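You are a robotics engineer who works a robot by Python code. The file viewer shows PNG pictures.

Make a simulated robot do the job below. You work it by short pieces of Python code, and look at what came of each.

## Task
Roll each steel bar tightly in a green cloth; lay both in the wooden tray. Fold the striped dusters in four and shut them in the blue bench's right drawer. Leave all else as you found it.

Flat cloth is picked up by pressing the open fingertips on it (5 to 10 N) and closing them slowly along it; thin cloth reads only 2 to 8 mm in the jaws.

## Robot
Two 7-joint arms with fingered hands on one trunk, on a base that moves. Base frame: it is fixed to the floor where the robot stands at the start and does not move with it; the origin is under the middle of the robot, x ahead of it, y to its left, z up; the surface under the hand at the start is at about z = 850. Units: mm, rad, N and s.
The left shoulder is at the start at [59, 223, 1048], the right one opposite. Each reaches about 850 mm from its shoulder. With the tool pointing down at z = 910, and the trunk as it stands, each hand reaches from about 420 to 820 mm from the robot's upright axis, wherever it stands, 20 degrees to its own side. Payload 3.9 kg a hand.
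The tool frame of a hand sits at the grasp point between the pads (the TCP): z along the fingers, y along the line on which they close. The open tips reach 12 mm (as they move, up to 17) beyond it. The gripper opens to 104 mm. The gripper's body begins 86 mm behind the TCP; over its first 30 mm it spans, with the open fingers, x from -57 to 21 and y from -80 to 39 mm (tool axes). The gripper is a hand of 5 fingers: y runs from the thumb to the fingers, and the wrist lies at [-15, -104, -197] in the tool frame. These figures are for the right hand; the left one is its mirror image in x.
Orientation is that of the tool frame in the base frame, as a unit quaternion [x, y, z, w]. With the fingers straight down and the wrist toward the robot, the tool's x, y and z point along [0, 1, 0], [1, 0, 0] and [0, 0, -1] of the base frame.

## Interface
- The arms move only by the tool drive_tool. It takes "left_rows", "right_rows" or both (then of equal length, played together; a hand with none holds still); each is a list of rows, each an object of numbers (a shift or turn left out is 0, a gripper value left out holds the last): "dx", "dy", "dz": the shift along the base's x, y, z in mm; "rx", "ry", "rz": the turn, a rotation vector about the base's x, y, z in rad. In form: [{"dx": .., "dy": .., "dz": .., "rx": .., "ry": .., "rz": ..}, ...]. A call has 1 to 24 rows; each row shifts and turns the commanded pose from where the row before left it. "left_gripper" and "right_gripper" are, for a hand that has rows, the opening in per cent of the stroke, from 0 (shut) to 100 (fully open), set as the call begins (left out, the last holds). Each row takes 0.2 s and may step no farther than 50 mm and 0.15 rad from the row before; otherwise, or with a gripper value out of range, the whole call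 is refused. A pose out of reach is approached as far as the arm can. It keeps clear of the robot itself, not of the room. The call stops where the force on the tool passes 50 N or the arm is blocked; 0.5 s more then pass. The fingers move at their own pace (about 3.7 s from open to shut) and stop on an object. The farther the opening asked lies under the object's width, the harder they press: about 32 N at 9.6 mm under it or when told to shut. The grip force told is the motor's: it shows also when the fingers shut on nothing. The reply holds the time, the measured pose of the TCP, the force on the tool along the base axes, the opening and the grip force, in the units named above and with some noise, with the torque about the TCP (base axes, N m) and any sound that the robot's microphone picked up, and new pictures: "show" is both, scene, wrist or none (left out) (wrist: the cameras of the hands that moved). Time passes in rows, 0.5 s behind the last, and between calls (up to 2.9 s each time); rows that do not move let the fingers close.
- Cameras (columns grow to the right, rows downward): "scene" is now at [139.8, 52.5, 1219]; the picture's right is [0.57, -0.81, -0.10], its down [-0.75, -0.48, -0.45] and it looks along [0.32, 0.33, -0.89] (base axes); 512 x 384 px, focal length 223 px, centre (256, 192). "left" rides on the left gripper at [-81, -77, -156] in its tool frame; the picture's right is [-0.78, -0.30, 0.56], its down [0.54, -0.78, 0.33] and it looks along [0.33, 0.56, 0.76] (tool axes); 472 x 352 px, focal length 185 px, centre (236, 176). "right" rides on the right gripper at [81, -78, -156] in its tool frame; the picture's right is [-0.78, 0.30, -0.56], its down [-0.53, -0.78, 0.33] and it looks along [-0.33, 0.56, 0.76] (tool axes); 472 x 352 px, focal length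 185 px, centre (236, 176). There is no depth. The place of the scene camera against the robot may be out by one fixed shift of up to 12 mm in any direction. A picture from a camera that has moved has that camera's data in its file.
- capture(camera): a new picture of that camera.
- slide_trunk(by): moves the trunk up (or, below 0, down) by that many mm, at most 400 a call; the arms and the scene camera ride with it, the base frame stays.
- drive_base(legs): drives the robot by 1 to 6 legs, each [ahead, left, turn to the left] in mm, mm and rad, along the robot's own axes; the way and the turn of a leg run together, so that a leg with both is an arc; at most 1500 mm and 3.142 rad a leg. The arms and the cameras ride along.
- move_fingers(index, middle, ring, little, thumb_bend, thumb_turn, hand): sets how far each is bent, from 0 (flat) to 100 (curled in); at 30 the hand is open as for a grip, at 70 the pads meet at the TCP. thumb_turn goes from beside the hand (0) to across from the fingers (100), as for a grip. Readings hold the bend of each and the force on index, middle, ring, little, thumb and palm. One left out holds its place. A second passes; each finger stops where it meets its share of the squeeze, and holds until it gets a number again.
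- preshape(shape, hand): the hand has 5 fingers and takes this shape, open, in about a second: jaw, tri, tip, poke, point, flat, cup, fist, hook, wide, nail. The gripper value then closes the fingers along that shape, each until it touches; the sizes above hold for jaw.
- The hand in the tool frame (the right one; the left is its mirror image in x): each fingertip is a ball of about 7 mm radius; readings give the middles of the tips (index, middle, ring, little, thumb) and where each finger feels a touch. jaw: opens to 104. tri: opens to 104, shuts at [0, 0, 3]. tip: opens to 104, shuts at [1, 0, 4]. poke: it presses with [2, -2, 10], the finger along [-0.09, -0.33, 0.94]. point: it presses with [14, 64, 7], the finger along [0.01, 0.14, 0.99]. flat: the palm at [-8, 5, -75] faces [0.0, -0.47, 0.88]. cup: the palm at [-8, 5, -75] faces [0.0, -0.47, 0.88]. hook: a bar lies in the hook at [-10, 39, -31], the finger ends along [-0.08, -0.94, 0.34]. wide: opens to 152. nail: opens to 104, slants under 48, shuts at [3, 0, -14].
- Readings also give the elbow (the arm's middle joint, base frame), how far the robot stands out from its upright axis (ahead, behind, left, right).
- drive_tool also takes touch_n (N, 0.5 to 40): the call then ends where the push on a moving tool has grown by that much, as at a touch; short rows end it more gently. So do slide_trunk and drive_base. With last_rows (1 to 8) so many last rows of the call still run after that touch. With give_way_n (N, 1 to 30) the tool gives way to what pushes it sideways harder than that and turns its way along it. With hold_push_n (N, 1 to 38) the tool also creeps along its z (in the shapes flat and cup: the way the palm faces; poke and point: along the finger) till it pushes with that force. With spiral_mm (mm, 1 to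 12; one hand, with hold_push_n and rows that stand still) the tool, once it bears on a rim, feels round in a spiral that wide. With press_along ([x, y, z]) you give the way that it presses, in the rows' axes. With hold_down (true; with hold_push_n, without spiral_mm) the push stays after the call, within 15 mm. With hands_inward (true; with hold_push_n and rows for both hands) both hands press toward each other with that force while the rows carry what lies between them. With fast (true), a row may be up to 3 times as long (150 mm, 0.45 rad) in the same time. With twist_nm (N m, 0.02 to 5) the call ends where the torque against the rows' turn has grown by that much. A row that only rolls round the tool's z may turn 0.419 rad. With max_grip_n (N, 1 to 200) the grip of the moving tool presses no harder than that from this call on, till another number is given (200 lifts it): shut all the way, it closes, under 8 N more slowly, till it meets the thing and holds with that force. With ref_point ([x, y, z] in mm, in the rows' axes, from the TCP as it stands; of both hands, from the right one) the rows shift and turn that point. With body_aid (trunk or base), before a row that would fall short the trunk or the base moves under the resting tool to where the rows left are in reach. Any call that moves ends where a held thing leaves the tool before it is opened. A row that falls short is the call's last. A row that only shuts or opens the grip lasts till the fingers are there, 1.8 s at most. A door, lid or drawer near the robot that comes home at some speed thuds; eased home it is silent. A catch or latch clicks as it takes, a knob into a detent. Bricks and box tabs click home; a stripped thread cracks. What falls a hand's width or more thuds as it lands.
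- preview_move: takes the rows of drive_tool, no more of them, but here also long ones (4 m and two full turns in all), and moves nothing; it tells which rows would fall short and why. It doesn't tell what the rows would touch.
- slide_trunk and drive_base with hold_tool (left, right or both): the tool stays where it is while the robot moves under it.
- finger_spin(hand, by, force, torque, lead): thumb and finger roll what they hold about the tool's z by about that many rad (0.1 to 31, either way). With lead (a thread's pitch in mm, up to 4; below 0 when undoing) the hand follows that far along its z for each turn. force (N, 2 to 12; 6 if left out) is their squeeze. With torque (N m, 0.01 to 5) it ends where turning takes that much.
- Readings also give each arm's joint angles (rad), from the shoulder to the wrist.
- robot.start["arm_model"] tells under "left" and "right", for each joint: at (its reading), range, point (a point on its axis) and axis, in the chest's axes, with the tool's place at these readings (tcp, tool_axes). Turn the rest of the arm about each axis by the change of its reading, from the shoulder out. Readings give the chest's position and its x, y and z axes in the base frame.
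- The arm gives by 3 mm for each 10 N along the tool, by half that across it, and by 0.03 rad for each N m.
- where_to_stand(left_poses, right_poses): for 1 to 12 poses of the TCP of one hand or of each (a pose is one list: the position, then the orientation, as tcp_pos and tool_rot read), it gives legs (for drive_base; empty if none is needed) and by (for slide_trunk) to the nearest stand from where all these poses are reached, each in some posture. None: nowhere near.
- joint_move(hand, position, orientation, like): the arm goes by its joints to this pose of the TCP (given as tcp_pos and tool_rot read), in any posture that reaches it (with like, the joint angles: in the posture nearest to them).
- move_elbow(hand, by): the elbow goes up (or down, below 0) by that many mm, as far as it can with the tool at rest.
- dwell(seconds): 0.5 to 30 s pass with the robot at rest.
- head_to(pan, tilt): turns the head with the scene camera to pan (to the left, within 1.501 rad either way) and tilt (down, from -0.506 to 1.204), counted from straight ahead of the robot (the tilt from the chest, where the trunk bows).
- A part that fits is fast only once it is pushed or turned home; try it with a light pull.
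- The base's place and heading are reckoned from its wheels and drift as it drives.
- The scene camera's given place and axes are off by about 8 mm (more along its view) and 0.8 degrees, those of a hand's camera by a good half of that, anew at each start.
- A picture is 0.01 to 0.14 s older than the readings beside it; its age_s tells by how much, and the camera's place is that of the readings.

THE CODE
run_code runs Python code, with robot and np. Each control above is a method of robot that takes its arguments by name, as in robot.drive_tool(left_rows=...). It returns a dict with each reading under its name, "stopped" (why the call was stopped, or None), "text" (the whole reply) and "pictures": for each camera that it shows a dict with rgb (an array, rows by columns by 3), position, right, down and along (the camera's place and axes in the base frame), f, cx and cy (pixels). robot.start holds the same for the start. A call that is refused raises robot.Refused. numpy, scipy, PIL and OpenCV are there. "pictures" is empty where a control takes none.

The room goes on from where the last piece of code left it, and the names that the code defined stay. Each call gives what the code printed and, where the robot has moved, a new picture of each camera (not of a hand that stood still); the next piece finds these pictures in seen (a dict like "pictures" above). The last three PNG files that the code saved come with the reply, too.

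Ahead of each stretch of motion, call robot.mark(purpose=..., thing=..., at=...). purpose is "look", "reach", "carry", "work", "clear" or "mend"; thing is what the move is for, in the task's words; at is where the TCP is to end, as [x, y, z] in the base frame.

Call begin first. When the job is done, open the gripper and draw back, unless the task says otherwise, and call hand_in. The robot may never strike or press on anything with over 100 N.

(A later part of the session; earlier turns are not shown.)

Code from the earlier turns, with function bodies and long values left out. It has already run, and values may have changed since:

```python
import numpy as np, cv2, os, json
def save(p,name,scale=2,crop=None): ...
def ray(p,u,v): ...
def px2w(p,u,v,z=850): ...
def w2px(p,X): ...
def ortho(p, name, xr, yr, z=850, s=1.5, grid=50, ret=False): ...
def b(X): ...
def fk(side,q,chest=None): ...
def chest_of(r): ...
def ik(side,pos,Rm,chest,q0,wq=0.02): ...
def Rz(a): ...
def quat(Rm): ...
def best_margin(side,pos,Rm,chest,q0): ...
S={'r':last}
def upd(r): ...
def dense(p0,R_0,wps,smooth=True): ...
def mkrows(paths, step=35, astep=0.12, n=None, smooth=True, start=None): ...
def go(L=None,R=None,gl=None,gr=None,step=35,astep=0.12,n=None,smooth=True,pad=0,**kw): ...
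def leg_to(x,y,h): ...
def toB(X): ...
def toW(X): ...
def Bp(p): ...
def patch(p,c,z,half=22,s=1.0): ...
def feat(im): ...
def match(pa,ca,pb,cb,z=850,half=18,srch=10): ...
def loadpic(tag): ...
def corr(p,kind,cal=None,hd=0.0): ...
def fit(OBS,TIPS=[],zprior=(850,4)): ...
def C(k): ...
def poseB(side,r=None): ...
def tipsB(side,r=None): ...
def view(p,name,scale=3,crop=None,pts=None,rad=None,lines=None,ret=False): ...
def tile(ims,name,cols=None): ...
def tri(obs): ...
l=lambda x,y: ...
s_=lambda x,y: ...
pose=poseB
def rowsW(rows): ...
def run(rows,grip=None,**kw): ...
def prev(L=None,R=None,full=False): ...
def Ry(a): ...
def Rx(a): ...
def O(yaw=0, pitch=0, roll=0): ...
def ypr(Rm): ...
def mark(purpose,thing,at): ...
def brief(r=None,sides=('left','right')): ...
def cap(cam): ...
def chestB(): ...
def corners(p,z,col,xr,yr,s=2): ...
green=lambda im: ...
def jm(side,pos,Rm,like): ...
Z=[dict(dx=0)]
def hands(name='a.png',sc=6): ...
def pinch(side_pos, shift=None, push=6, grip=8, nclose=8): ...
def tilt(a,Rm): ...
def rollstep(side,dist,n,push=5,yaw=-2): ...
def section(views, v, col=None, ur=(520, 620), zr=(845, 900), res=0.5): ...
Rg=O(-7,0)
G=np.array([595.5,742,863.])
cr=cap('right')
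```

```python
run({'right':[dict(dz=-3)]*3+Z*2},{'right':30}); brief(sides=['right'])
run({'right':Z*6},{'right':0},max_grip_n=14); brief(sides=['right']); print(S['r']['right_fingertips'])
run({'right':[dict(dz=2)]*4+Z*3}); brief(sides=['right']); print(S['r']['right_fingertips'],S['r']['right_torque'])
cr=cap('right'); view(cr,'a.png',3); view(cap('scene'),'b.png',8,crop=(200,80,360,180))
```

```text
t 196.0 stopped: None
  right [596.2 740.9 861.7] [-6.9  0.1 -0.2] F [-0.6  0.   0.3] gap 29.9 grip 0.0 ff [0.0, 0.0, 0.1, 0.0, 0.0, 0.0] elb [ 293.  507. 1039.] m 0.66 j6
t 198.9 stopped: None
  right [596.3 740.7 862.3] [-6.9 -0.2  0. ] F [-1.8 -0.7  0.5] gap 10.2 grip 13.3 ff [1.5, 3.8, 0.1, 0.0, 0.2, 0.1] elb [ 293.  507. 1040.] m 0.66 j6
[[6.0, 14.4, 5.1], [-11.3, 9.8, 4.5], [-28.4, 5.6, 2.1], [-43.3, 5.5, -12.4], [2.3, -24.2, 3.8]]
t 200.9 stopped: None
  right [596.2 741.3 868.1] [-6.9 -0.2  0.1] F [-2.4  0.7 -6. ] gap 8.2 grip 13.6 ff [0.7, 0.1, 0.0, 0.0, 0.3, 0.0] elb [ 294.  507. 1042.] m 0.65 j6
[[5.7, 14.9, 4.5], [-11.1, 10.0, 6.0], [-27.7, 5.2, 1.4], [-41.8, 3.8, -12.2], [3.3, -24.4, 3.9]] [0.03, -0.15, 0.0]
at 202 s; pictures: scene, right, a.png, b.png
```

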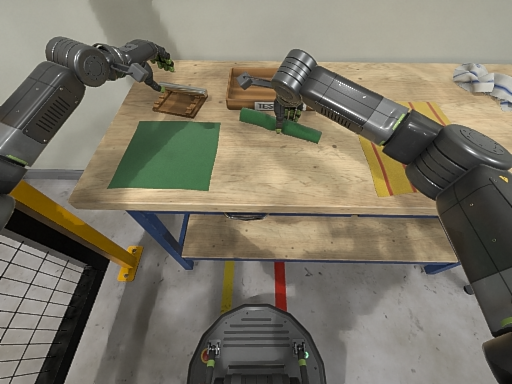

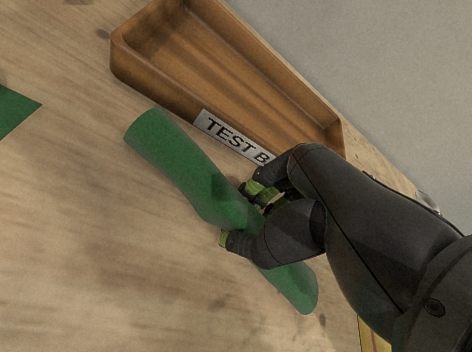

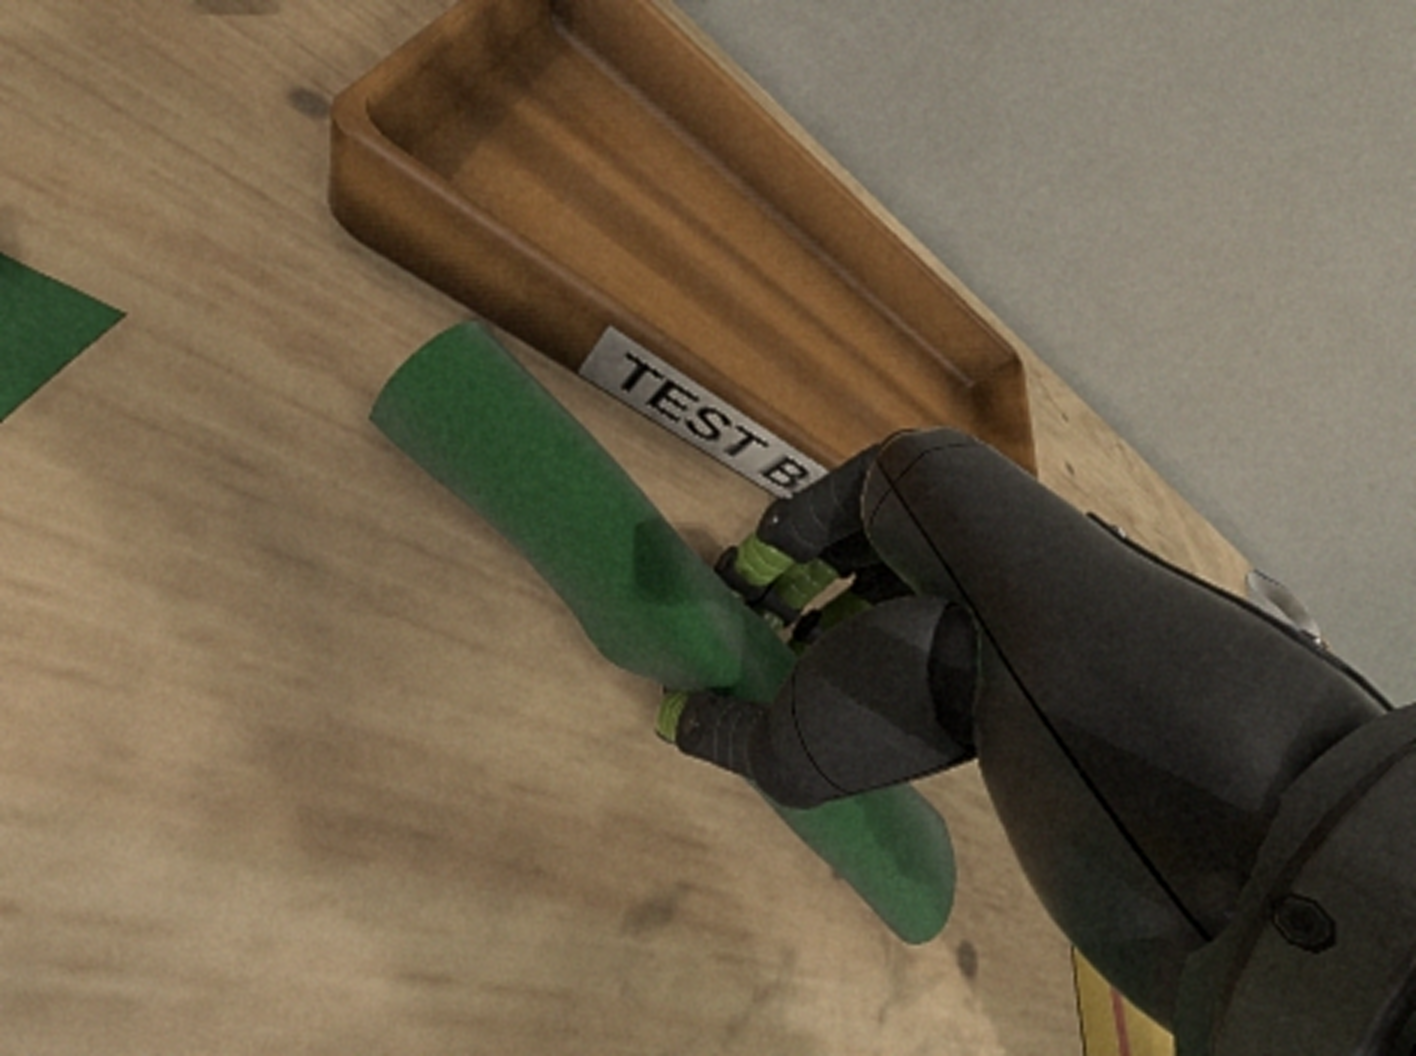

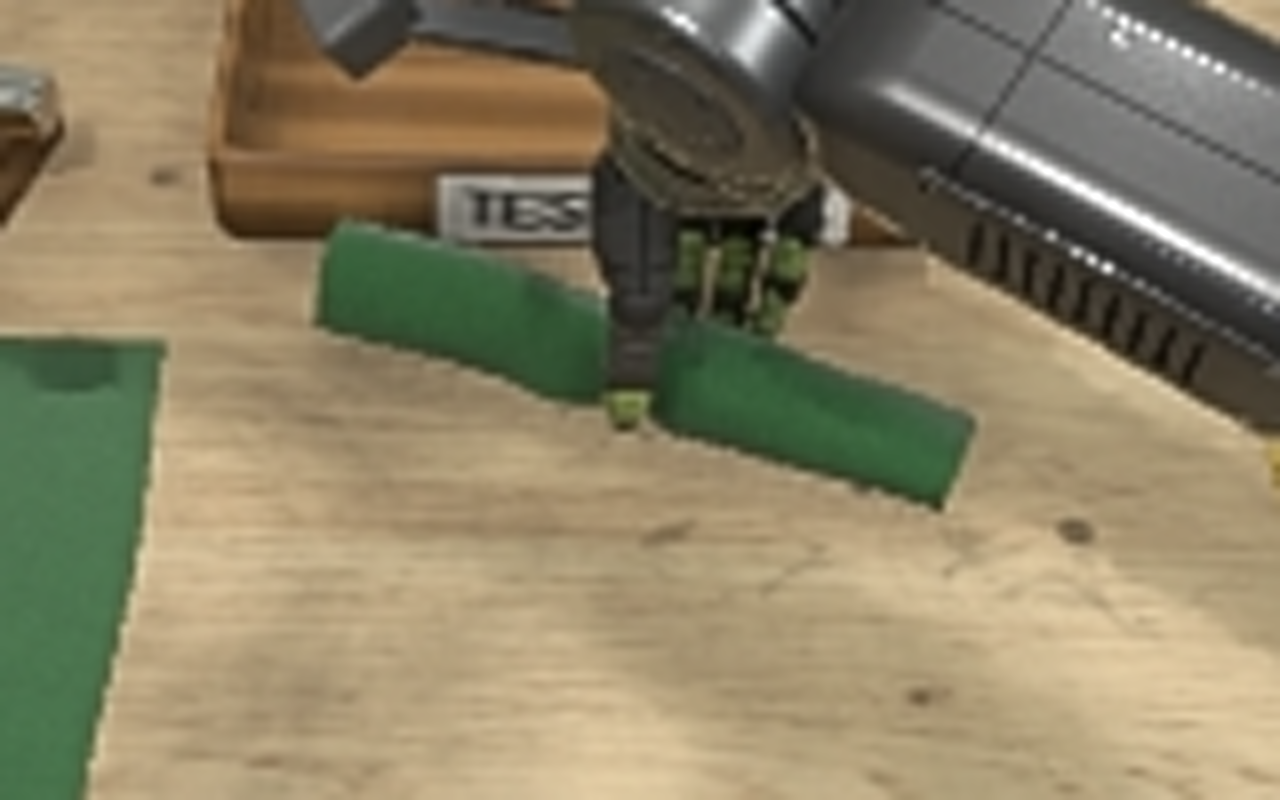

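```python
s7=cap('scene')
A=tri([(cr,np.array([420,368])/3),(s7,np.array([200+325/8,80+272/8]))]);Bq=tri([(cr,np.array([925,870])/3),(s7,np.array([200+958/8,80+462/8]))]);print(A,Bq)
for z in [868,872]:
    a=px2w(s7,200+325/8,80+272/8,z);c=px2w(s7,200+958/8,80+462/8,z);print(a,c,np.degrees(np.arctan2(-(a-c)[0],(a-c)[1])))
    a=px2w(cr,420/3,368/3,z);c=px2w(cr,925/3,870/3,z);print(a,c,np.degrees(np.arctan2(-(a-c)[0],(a-c)[1])))
```

```text
(array([631.75769055, 857.93984281, 875.25400897]), [array([-0.7, -0.6]), array([0.2, 0. ])]) (array([547.95484659, 629.77874867, 863.08942453]), [array([-0.9,  0.3]), array([ 0.2, -0.3])])
[641.44980746 859.48022987 868.        ] [541.38993517 632.54088964 868.        ] -23.793172207408116
[636.58260277 858.44514425 868.        ] [547.98923556 634.65860178 868.        ] -21.597788201198988
[636.22634244 858.99765777 872.        ] [537.07874843 634.12739704 872.        ] -23.793172207408123
[633.84734506 857.79659959 872.        ] [547.55819054 639.8304905  872.        ] -21.597788201199013
at 202 s; pictures: none, as the robot has not moved
```

```python
mark('mend','the first roll',[445,742,864])
Rp=O(13,0,-2)
go(R=[([590,741,882],O(-4)),([455,742,882],Rp),([445,742,872],Rp)],step=24); brief(sides=['right'])
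go(R=[([445,742,862.5],Rp)],step=4); brief(sides=['right'])
run({'right':Z*6},{'right':50},max_grip_n=200); brief(sides=['right'])
go(R=[([445,742,895],O(10,2)),([400,750,905],O(0,22))],step=22,astep=0.09)
upd(robot.preshape(shape='flat',hand='right')); brief(sides=['right'])
cr=cap('right'); s7=cap('scene'); view(cr,'a.png',3); view(s7,'b.png',8,crop=(200,110,360,210)); ortho(s7,'c.png',(350,550),(590,900),z=865,s=4,grid=25)
```

```text
t 203.9 stopped: None
  right [444.5 741.9 873.8] [12.9  0.2 -1.9] F [-0.3  0.1 -6.1] gap 8.2 grip 14.4 ff [0.5, 0.2, 0.0, 0.0, 0.1, 0.0] elb [ 259.  420. 1032.] m 0.55 j6
t 205.1 stopped: None
  right [445.6 742.2 863.3] [13.3 -0.4 -2.3] F [-0.5  0.2 -3.9] gap 8.2 grip 13.5 ff [0.7, 0.2, 0.1, 0.0, 0.2, 0.0] elb [ 258.  422. 1027.] m 0.56 j6
t 207.4 stopped: None
  right [445.3 742.2 862.3] [13.3 -0.5 -2.2] F [-0.3  0.2  0.4] gap 51.7 grip 0.0 ff [0.1, 0.0, 0.1, 0.1, 0.1, 0.0] elb [ 258.  422. 1027.] m 0.57 j6
t 209.9 stopped: None
  right [400.3 750.  905.3] [-0.1 22.3  0.2] F [-0.2  0.1  0.1] gap 0.0 grip 0.0 ff [0.1, 0.1, 0.1, 0.1, 0.0, 0.0] elb [ 259.  435. 1010.] m 0.22 j6
at 210 s; pictures: scene, right, a.png, b.png, c.png
```

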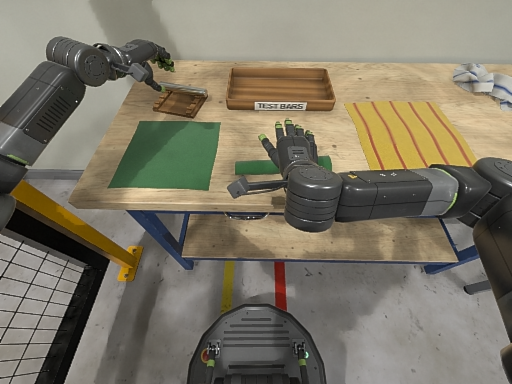

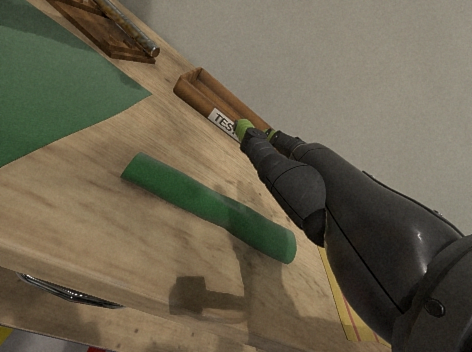

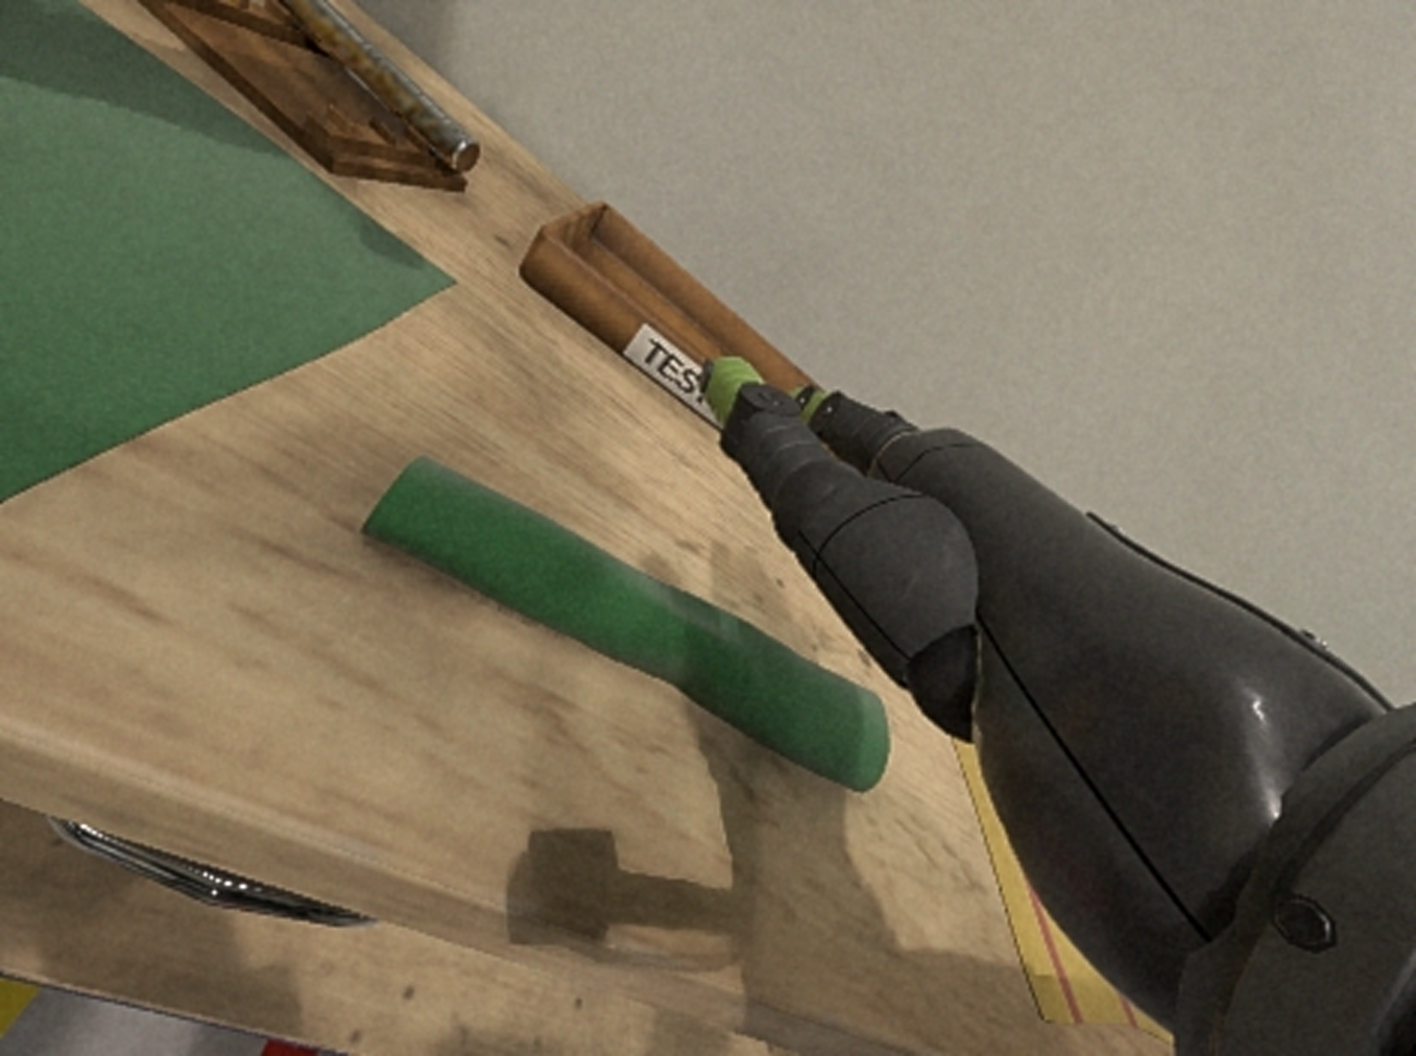

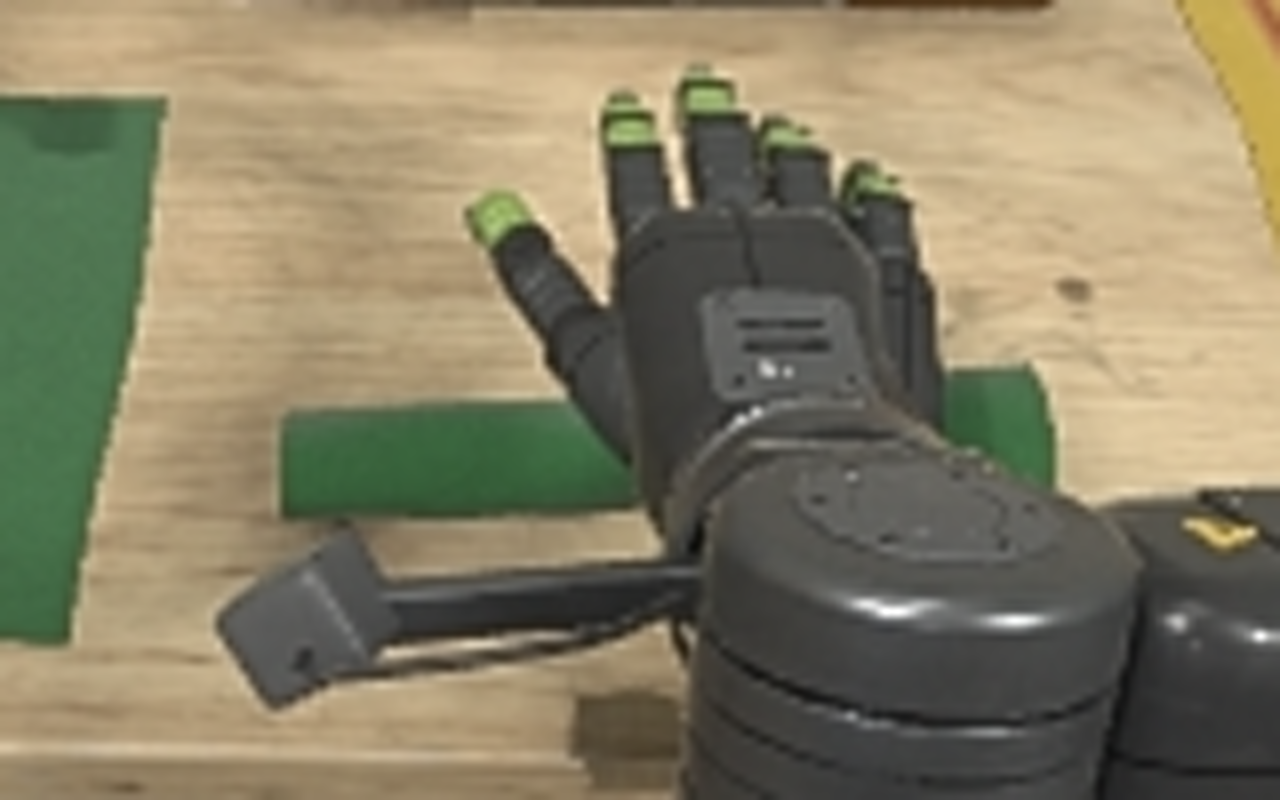

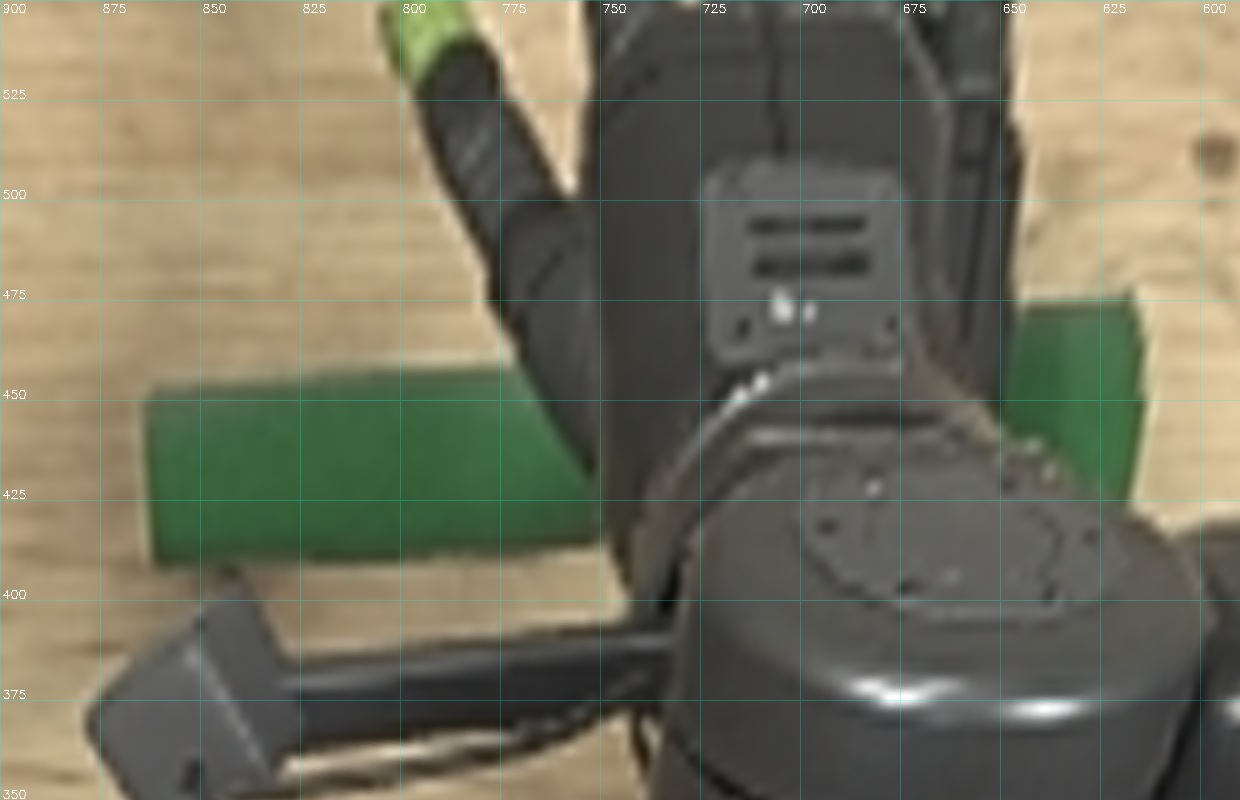

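```python
RF=Rx(np.radians(3))@O(5,28)
prev(R=[([367,745,835],RF),([367,745,812],RF),([557,758,812],RF)])
mark('work','rolling the first bar tight in its green cloth',[557,758,815])
go(R=[([369,745,845],RF),([367,745,820],RF)],step=20); brief(sides=['right'])
run({'right':Z*5},hold_push_n=7); brief(sides=['right'])
rollstep('right',95,14,push=7,yaw=4)
s7=cap('scene'); a1=view(s7,None,5,crop=(200,100,360,200),ret=True)
rollstep('right',80,12,push=7,yaw=4); print(S['r']['right_torque'])
cl=cap('left'); cr=cap('right'); s7=cap('scene'); tile([a1,view(s7,None,5,crop=(200,100,360,200),ret=True)],'b.png'); view(cr,'a.png',3)
```

```text
PREV: every row is in reach
t 211.6 stopped: None
  right [367.1 744.9 820.9] [ 3.3 28.1  3.2] F [-0.2 -0.3  2.6] gap 95.9 grip 0.1 ff [0.1, 0.0, 0.0, 0.0, 0.0, 0.1] elb [221. 407. 966.] m 0.20 j4
t 213.1 stopped: None
  right [367.7 745.1 812.6] [ 3.3 28.7  3. ] F [-0.2 -0.1  3.7] gap 0.0 grip 0.1 ff [0.0, 0.1, 0.2, 0.0, 0.0, 0.0] elb [218. 408. 960.] m 0.22 j4
t 216.7 stopped: None
  right [462.6 751.8 812. ] [ 3.3 28.6  3.3] F [-0.  -0.5  7.3] gap 0.0 grip 0.1 ff [0.1, 0.1, 0.0, 0.1, 0.0, 0.1] elb [232. 417. 974.] m 0.50 j4
[[534.5, 766.3, 879.2], [547.6, 745.0, 879.2], [538.8, 721.4, 877.7], [486.4, 791.1, 883.9]] None
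t 219.8 stopped: None
  right [541.6 757.9 814.9] [ 3.3 28.1  3.6] F [-1.1 -0.9  8.9] gap 0.0 grip 0.0 ff [0.0, 0.0, 0.0, 0.0, 0.1, 0.0] elb [250. 440. 982.] m 0.77 j4
[[614.0, 772.2, 881.5], [627.2, 751.0, 881.3], [618.5, 727.4, 879.7], [566.4, 796.2, 884.2]] None
[0.2, 0.15, 0.03]
at 220 s; pictures: scene, right, b.png, a.png
```

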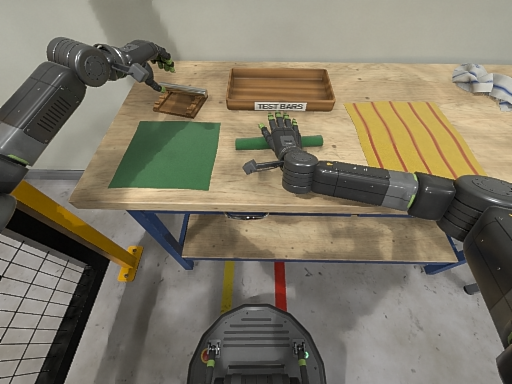

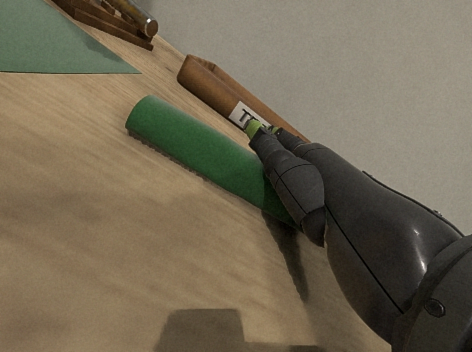

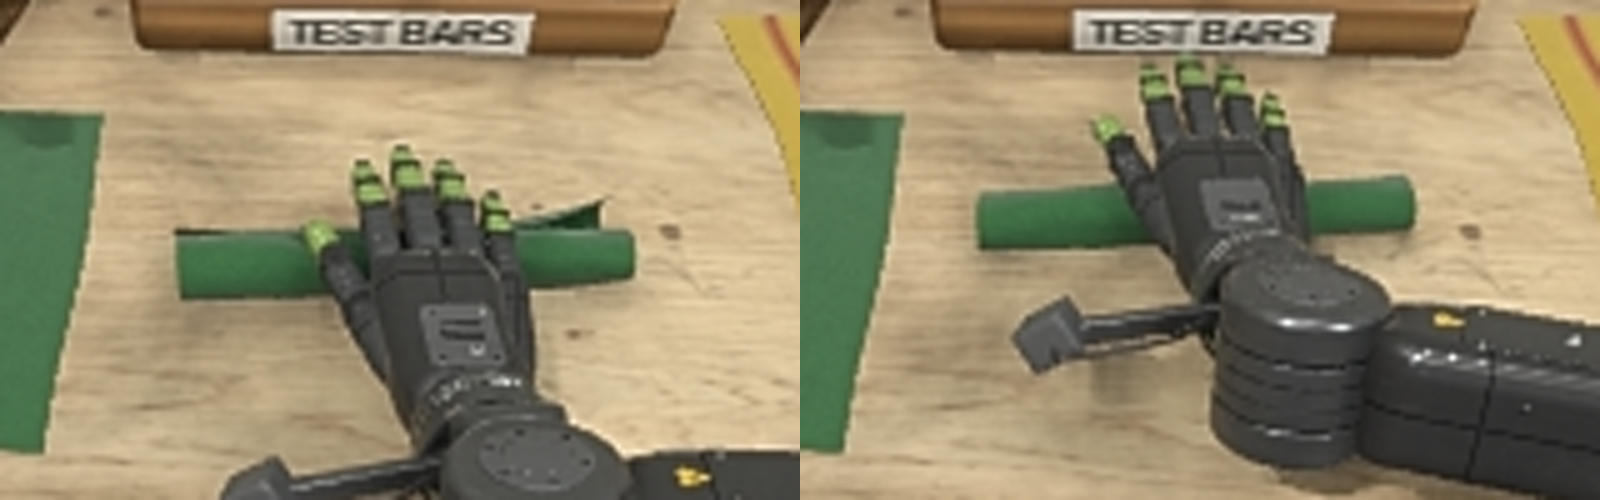

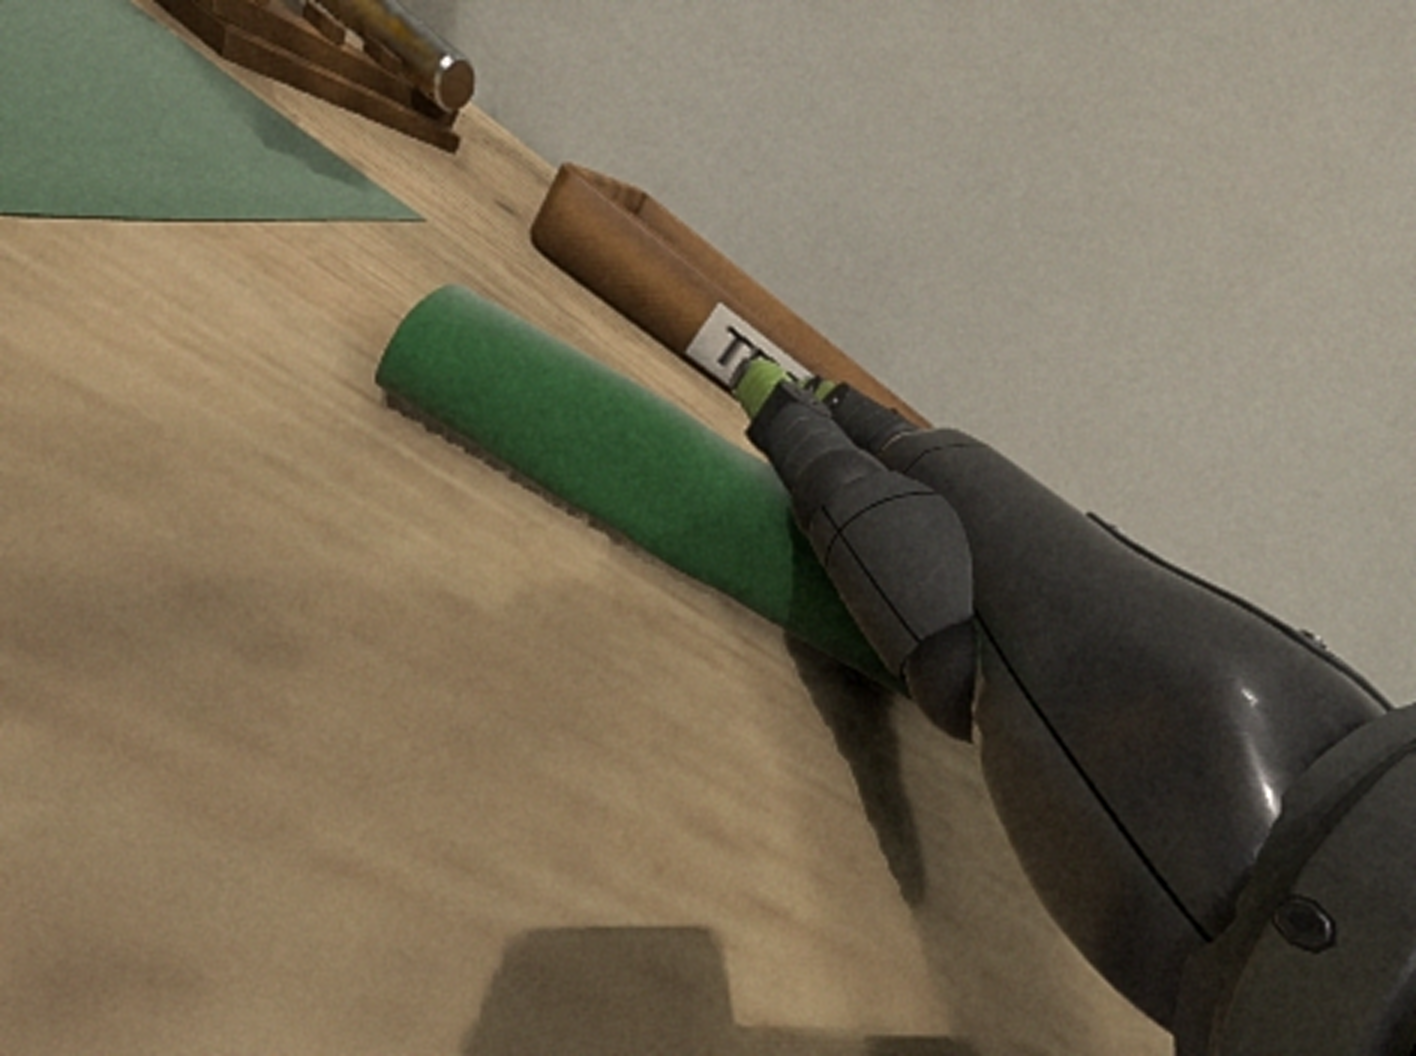

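```python
rollstep('right',16,4,push=7,yaw=4)
cr=cap('right'); a1=view(cr,None,4,crop=(110,70,330,260),ret=True)
mark('reach','the first roll',[535,750,865])
run({'right':[dict(dz=2)]*5+[dict(dz=6)]*2}); p,Rm=pose('right')
go(R=[([530,752,925],O(4,2))],step=25,astep=0.09)
upd(robot.preshape(shape='tri',hand='right')); brief(sides=['right'])
cl=cap('left'); cr=cap('right'); s7=cap('scene'); tile([a1,view(cr,None,4,crop=(110,110,330,300),ret=True)],'a.png'); ortho(cr,'c.png',(450,650),(590,900),z=865,s=4,grid=25); ortho(s7,'b.png',(450,650),(590,900),z=865,s=4,grid=25)
```

```text
t 221.2 stopped: None
  right [557.2 759.2 815.8] [ 3.4 28.   3.4] F [-1.  -0.3  7.3] gap 0.0 grip 0.0 ff [0.0, 0.1, 0.0, 0.0, 0.3, 0.1] elb [253. 446. 984.] m 0.83 j4
[[629.8, 773.8, 882.2], [642.9, 752.5, 882.1], [634.2, 728.9, 880.6], [582.5, 798.3, 885.8]] None
t 226.5 stopped: None
  right [530.7 751.6 924.7] [4.1 2.4 0.1] F [-0.7 -0.   0.1] gap 97.6 grip 0.1 ff [0.0, 0.0, 0.0, 0.1, 0.1, 0.1] elb [ 285.  458. 1077.] m 0.61 j6
at 228 s; pictures: scene, right, a.png, c.png, b.png
```

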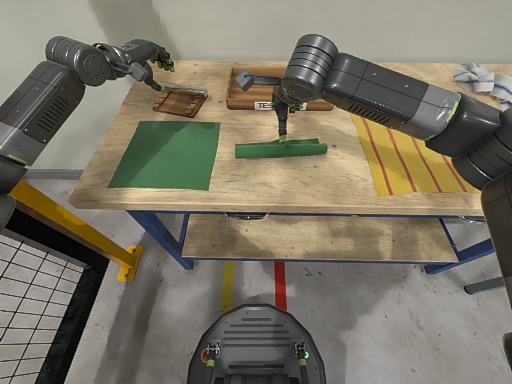

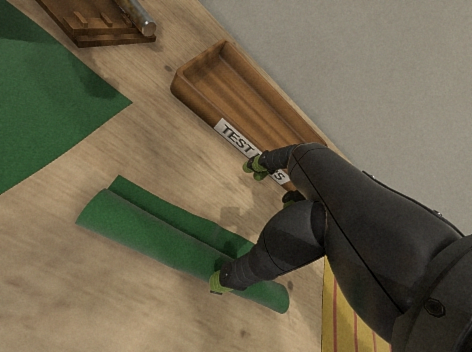

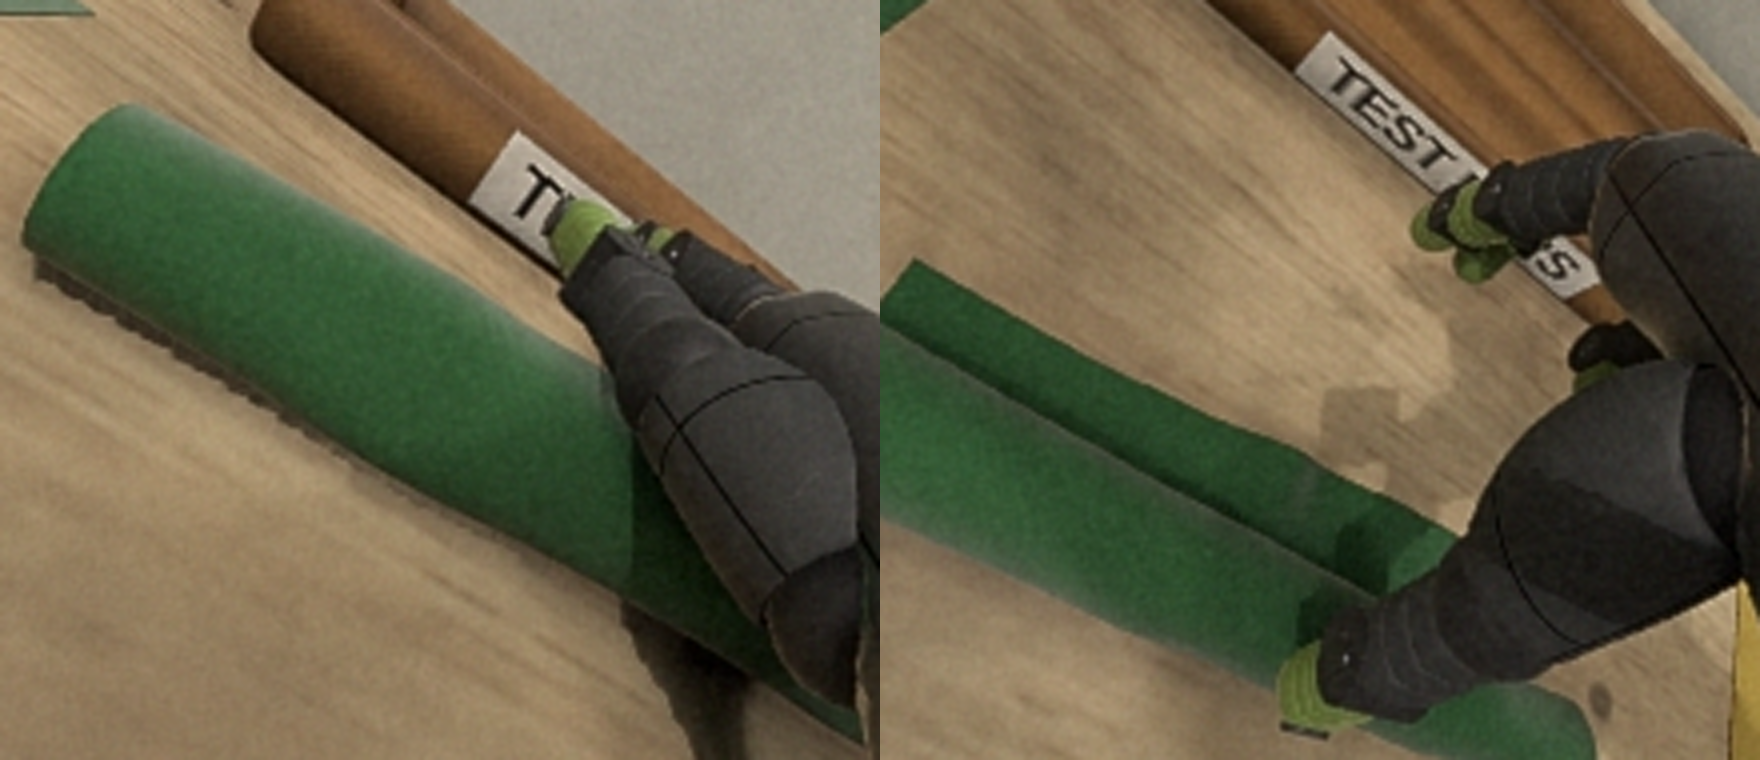

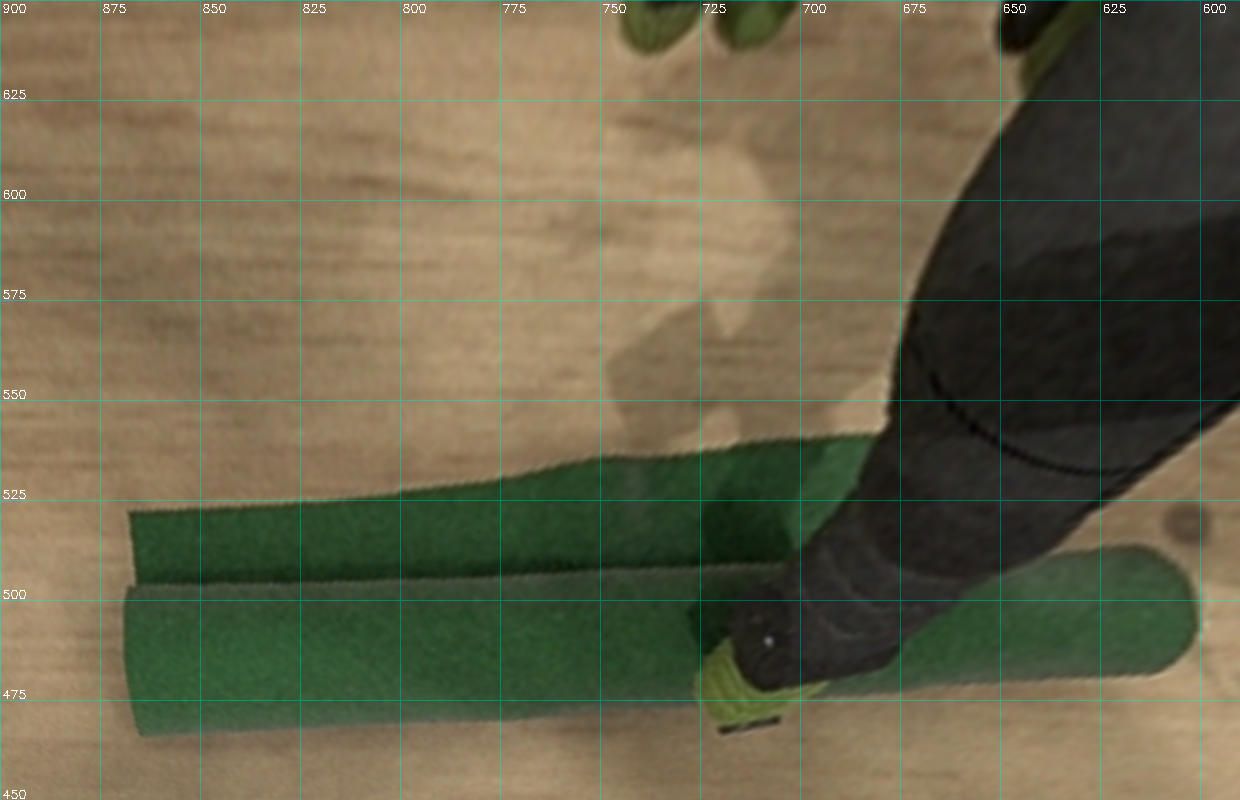

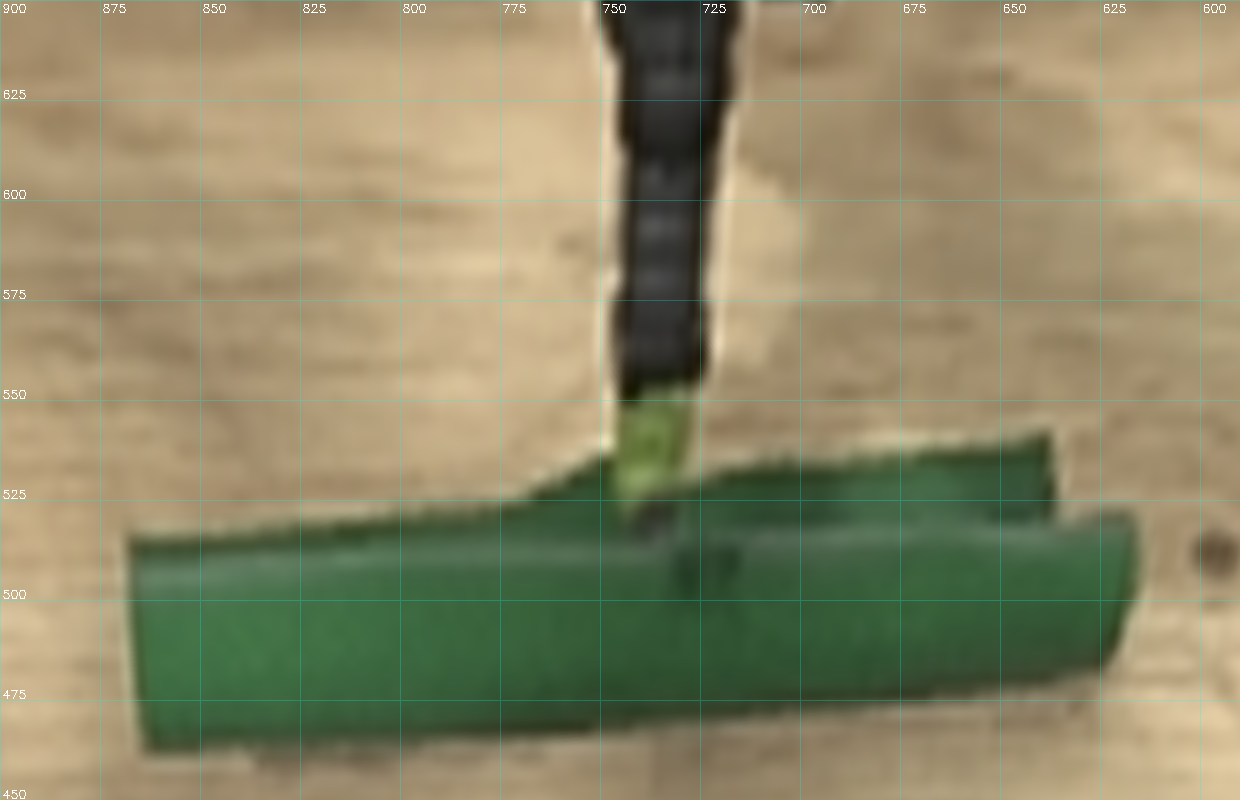

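```python
RF=Rx(np.radians(2))@O(4,28)
mark('mend','rolling the first bar tight in its green cloth',[540,758,815])
upd(robot.preshape(shape='flat',hand='right'))
go(R=[([440,750,875],O(4,22)),([419,749,840],RF),([419,749,819],RF)],step=25,astep=0.1); brief(sides=['right'])
run({'right':Z*4},hold_push_n=6); brief(sides=['right'])
rollstep('right',122,18,push=6,yaw=3)
cr=cap('right'); a1=view(cr,None,4,crop=(110,70,330,260),ret=True)
run({'right':[dict(dz=2)]*5+[dict(dz=4)]*2+Z*4})
cl=cap('left'); cr=cap('right'); s7=cap('scene'); tile([a1,view(cr,None,4,crop=(110,70,330,260),ret=True)],'a.png'); ortho(s7,'b.png',(450,650),(590,900),z=865,s=4,grid=25)
```

```text
t 231.4 stopped: None
  right [418.  748.6 819.6] [ 2.7 27.9  2.6] F [-0.5  0.1  0.4] gap 0.0 grip 0.1 ff [0.1, 0.0, 0.1, 0.0, 0.0, 0.0] elb [236. 415. 984.] m 0.35 j4
t 232.7 stopped: None
  right [417.8 748.6 814.5] [ 2.8 28.   2.5] F [-0.2  0.4  1.6] gap 95.9 grip 0.1 ff [0.1, 0.1, 0.0, 0.0, 0.0, 0.1] elb [235. 415. 981.] m 0.36 j4
t 236.7 stopped: None
  right [538.8 756.  812.5] [ 2.5 28.1  3.1] F [-1.3 -0.8  6.7] gap 0.0 grip 0.1 ff [0.0, 0.1, 0.1, 0.1, 0.0, 0.0] elb [254. 441. 990.] m 0.77 j4
[[611.4, 769.6, 879.1], [624.0, 747.6, 879.6], [615.8, 726.4, 880.0], [563.6, 795.7, 883.3]] None
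at 240 s; pictures: scene, right, a.png, b.png
```

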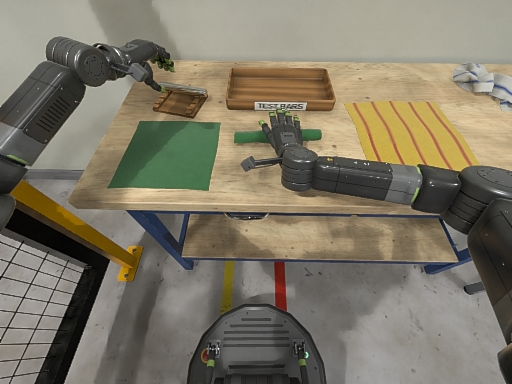

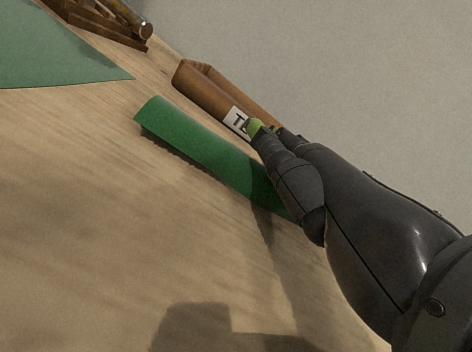

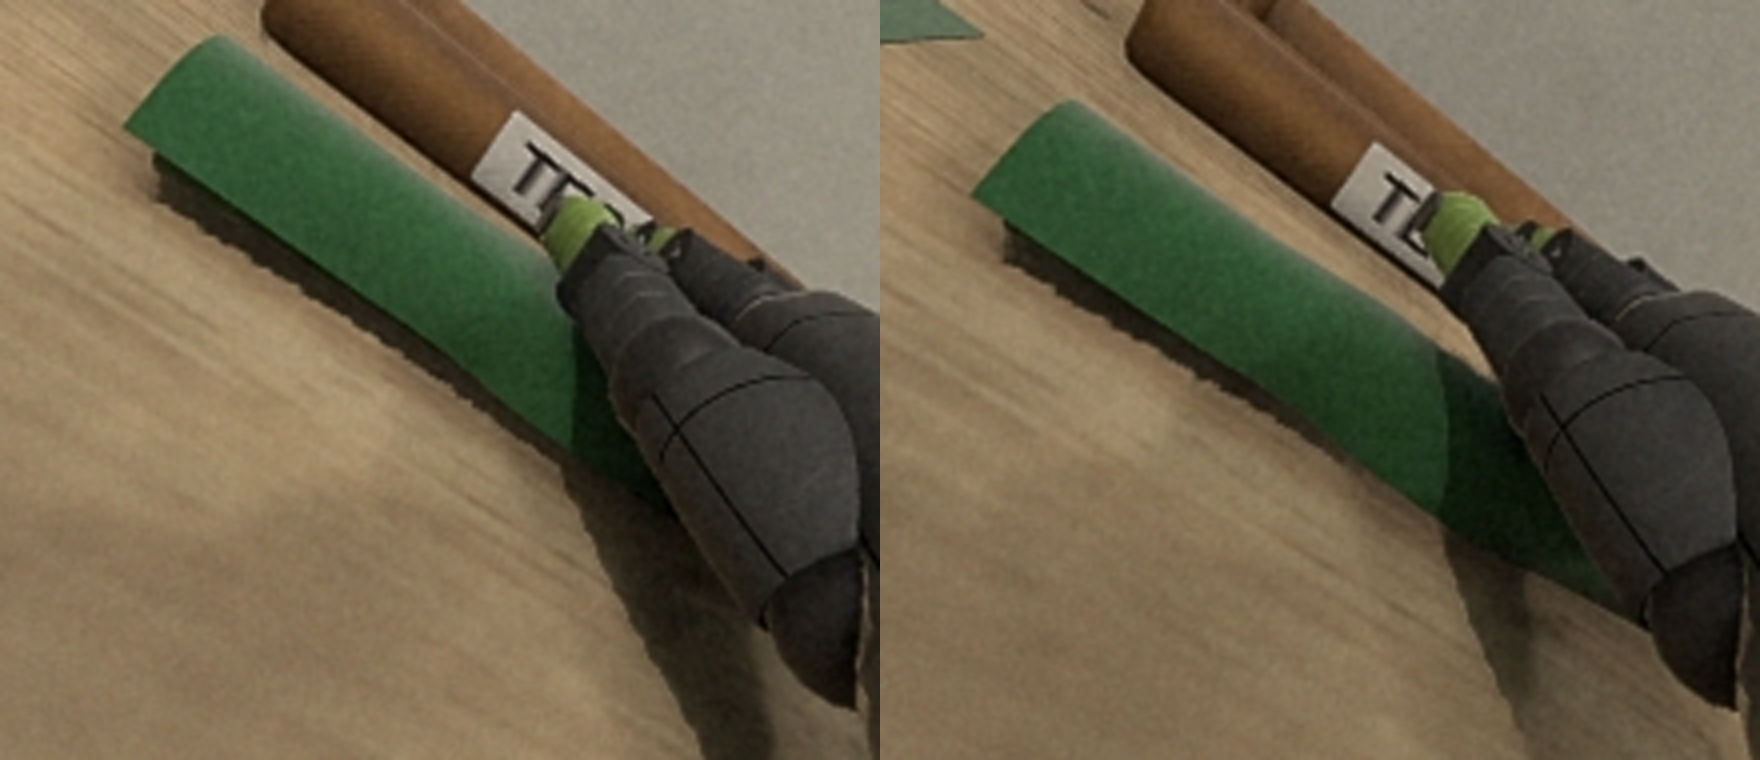

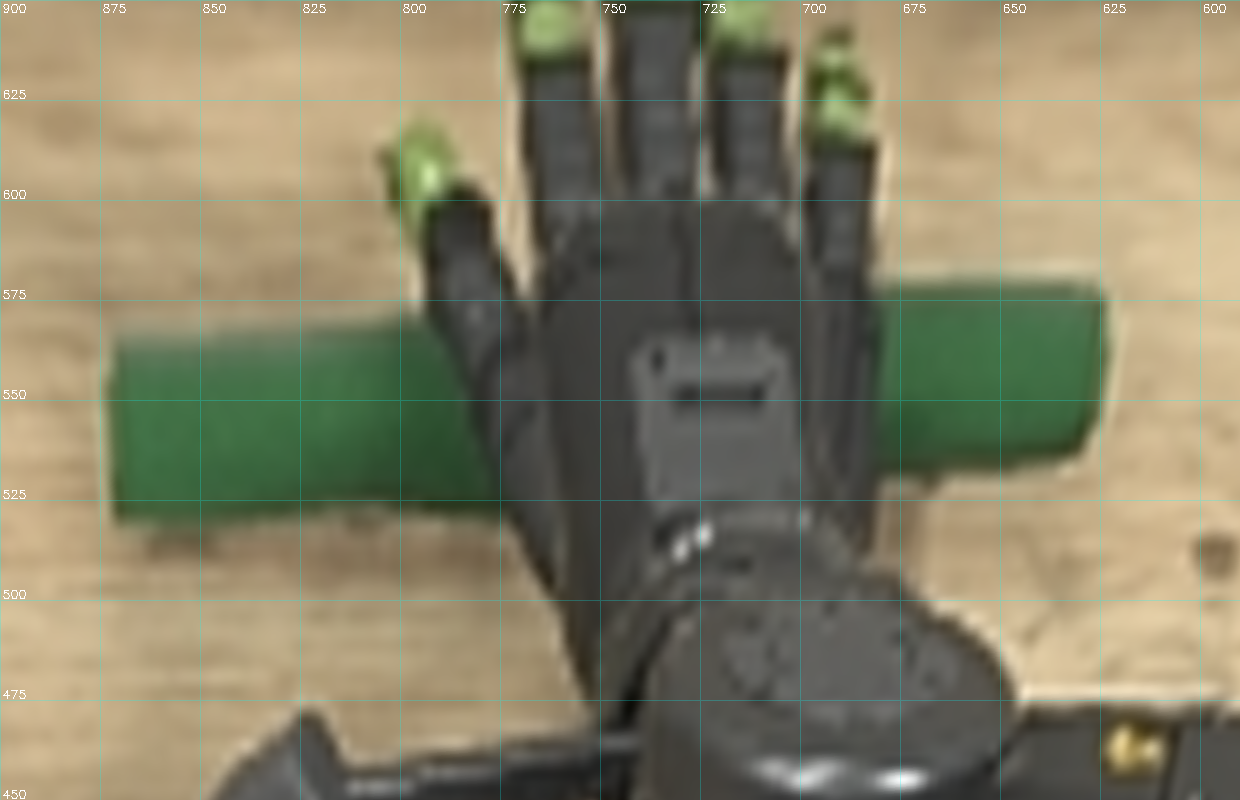

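```python
Rg=O(4,0); G=np.array([549,748,862.])
mark('reach','the first roll',G)
go(R=[([545,752,880],O(4,18)),([547,749,918],O(4,2))],step=25,astep=0.1)
upd(robot.preshape(shape='tri',hand='right'))
go(R=[(G+[0,0,38],Rg)],gr=60,n=6); cr=cap('right'); ortho(cr,'c.png',(450,650),(590,900),z=865,s=4,grid=25); brief(sides=['right'])
```

```text
t 243.8 stopped: None
  right [549.1 747.9 899.7] [ 4.1  0.1 -0.2] F [-0.8 -0.1  0. ] gap 63.2 grip 0.0 ff [0.0, 0.0, 0.1, 0.0, 0.1, 0.0] elb [ 287.  466. 1075.] m 0.68 j6
at 244 s; pictures: scene, right, c.png
```

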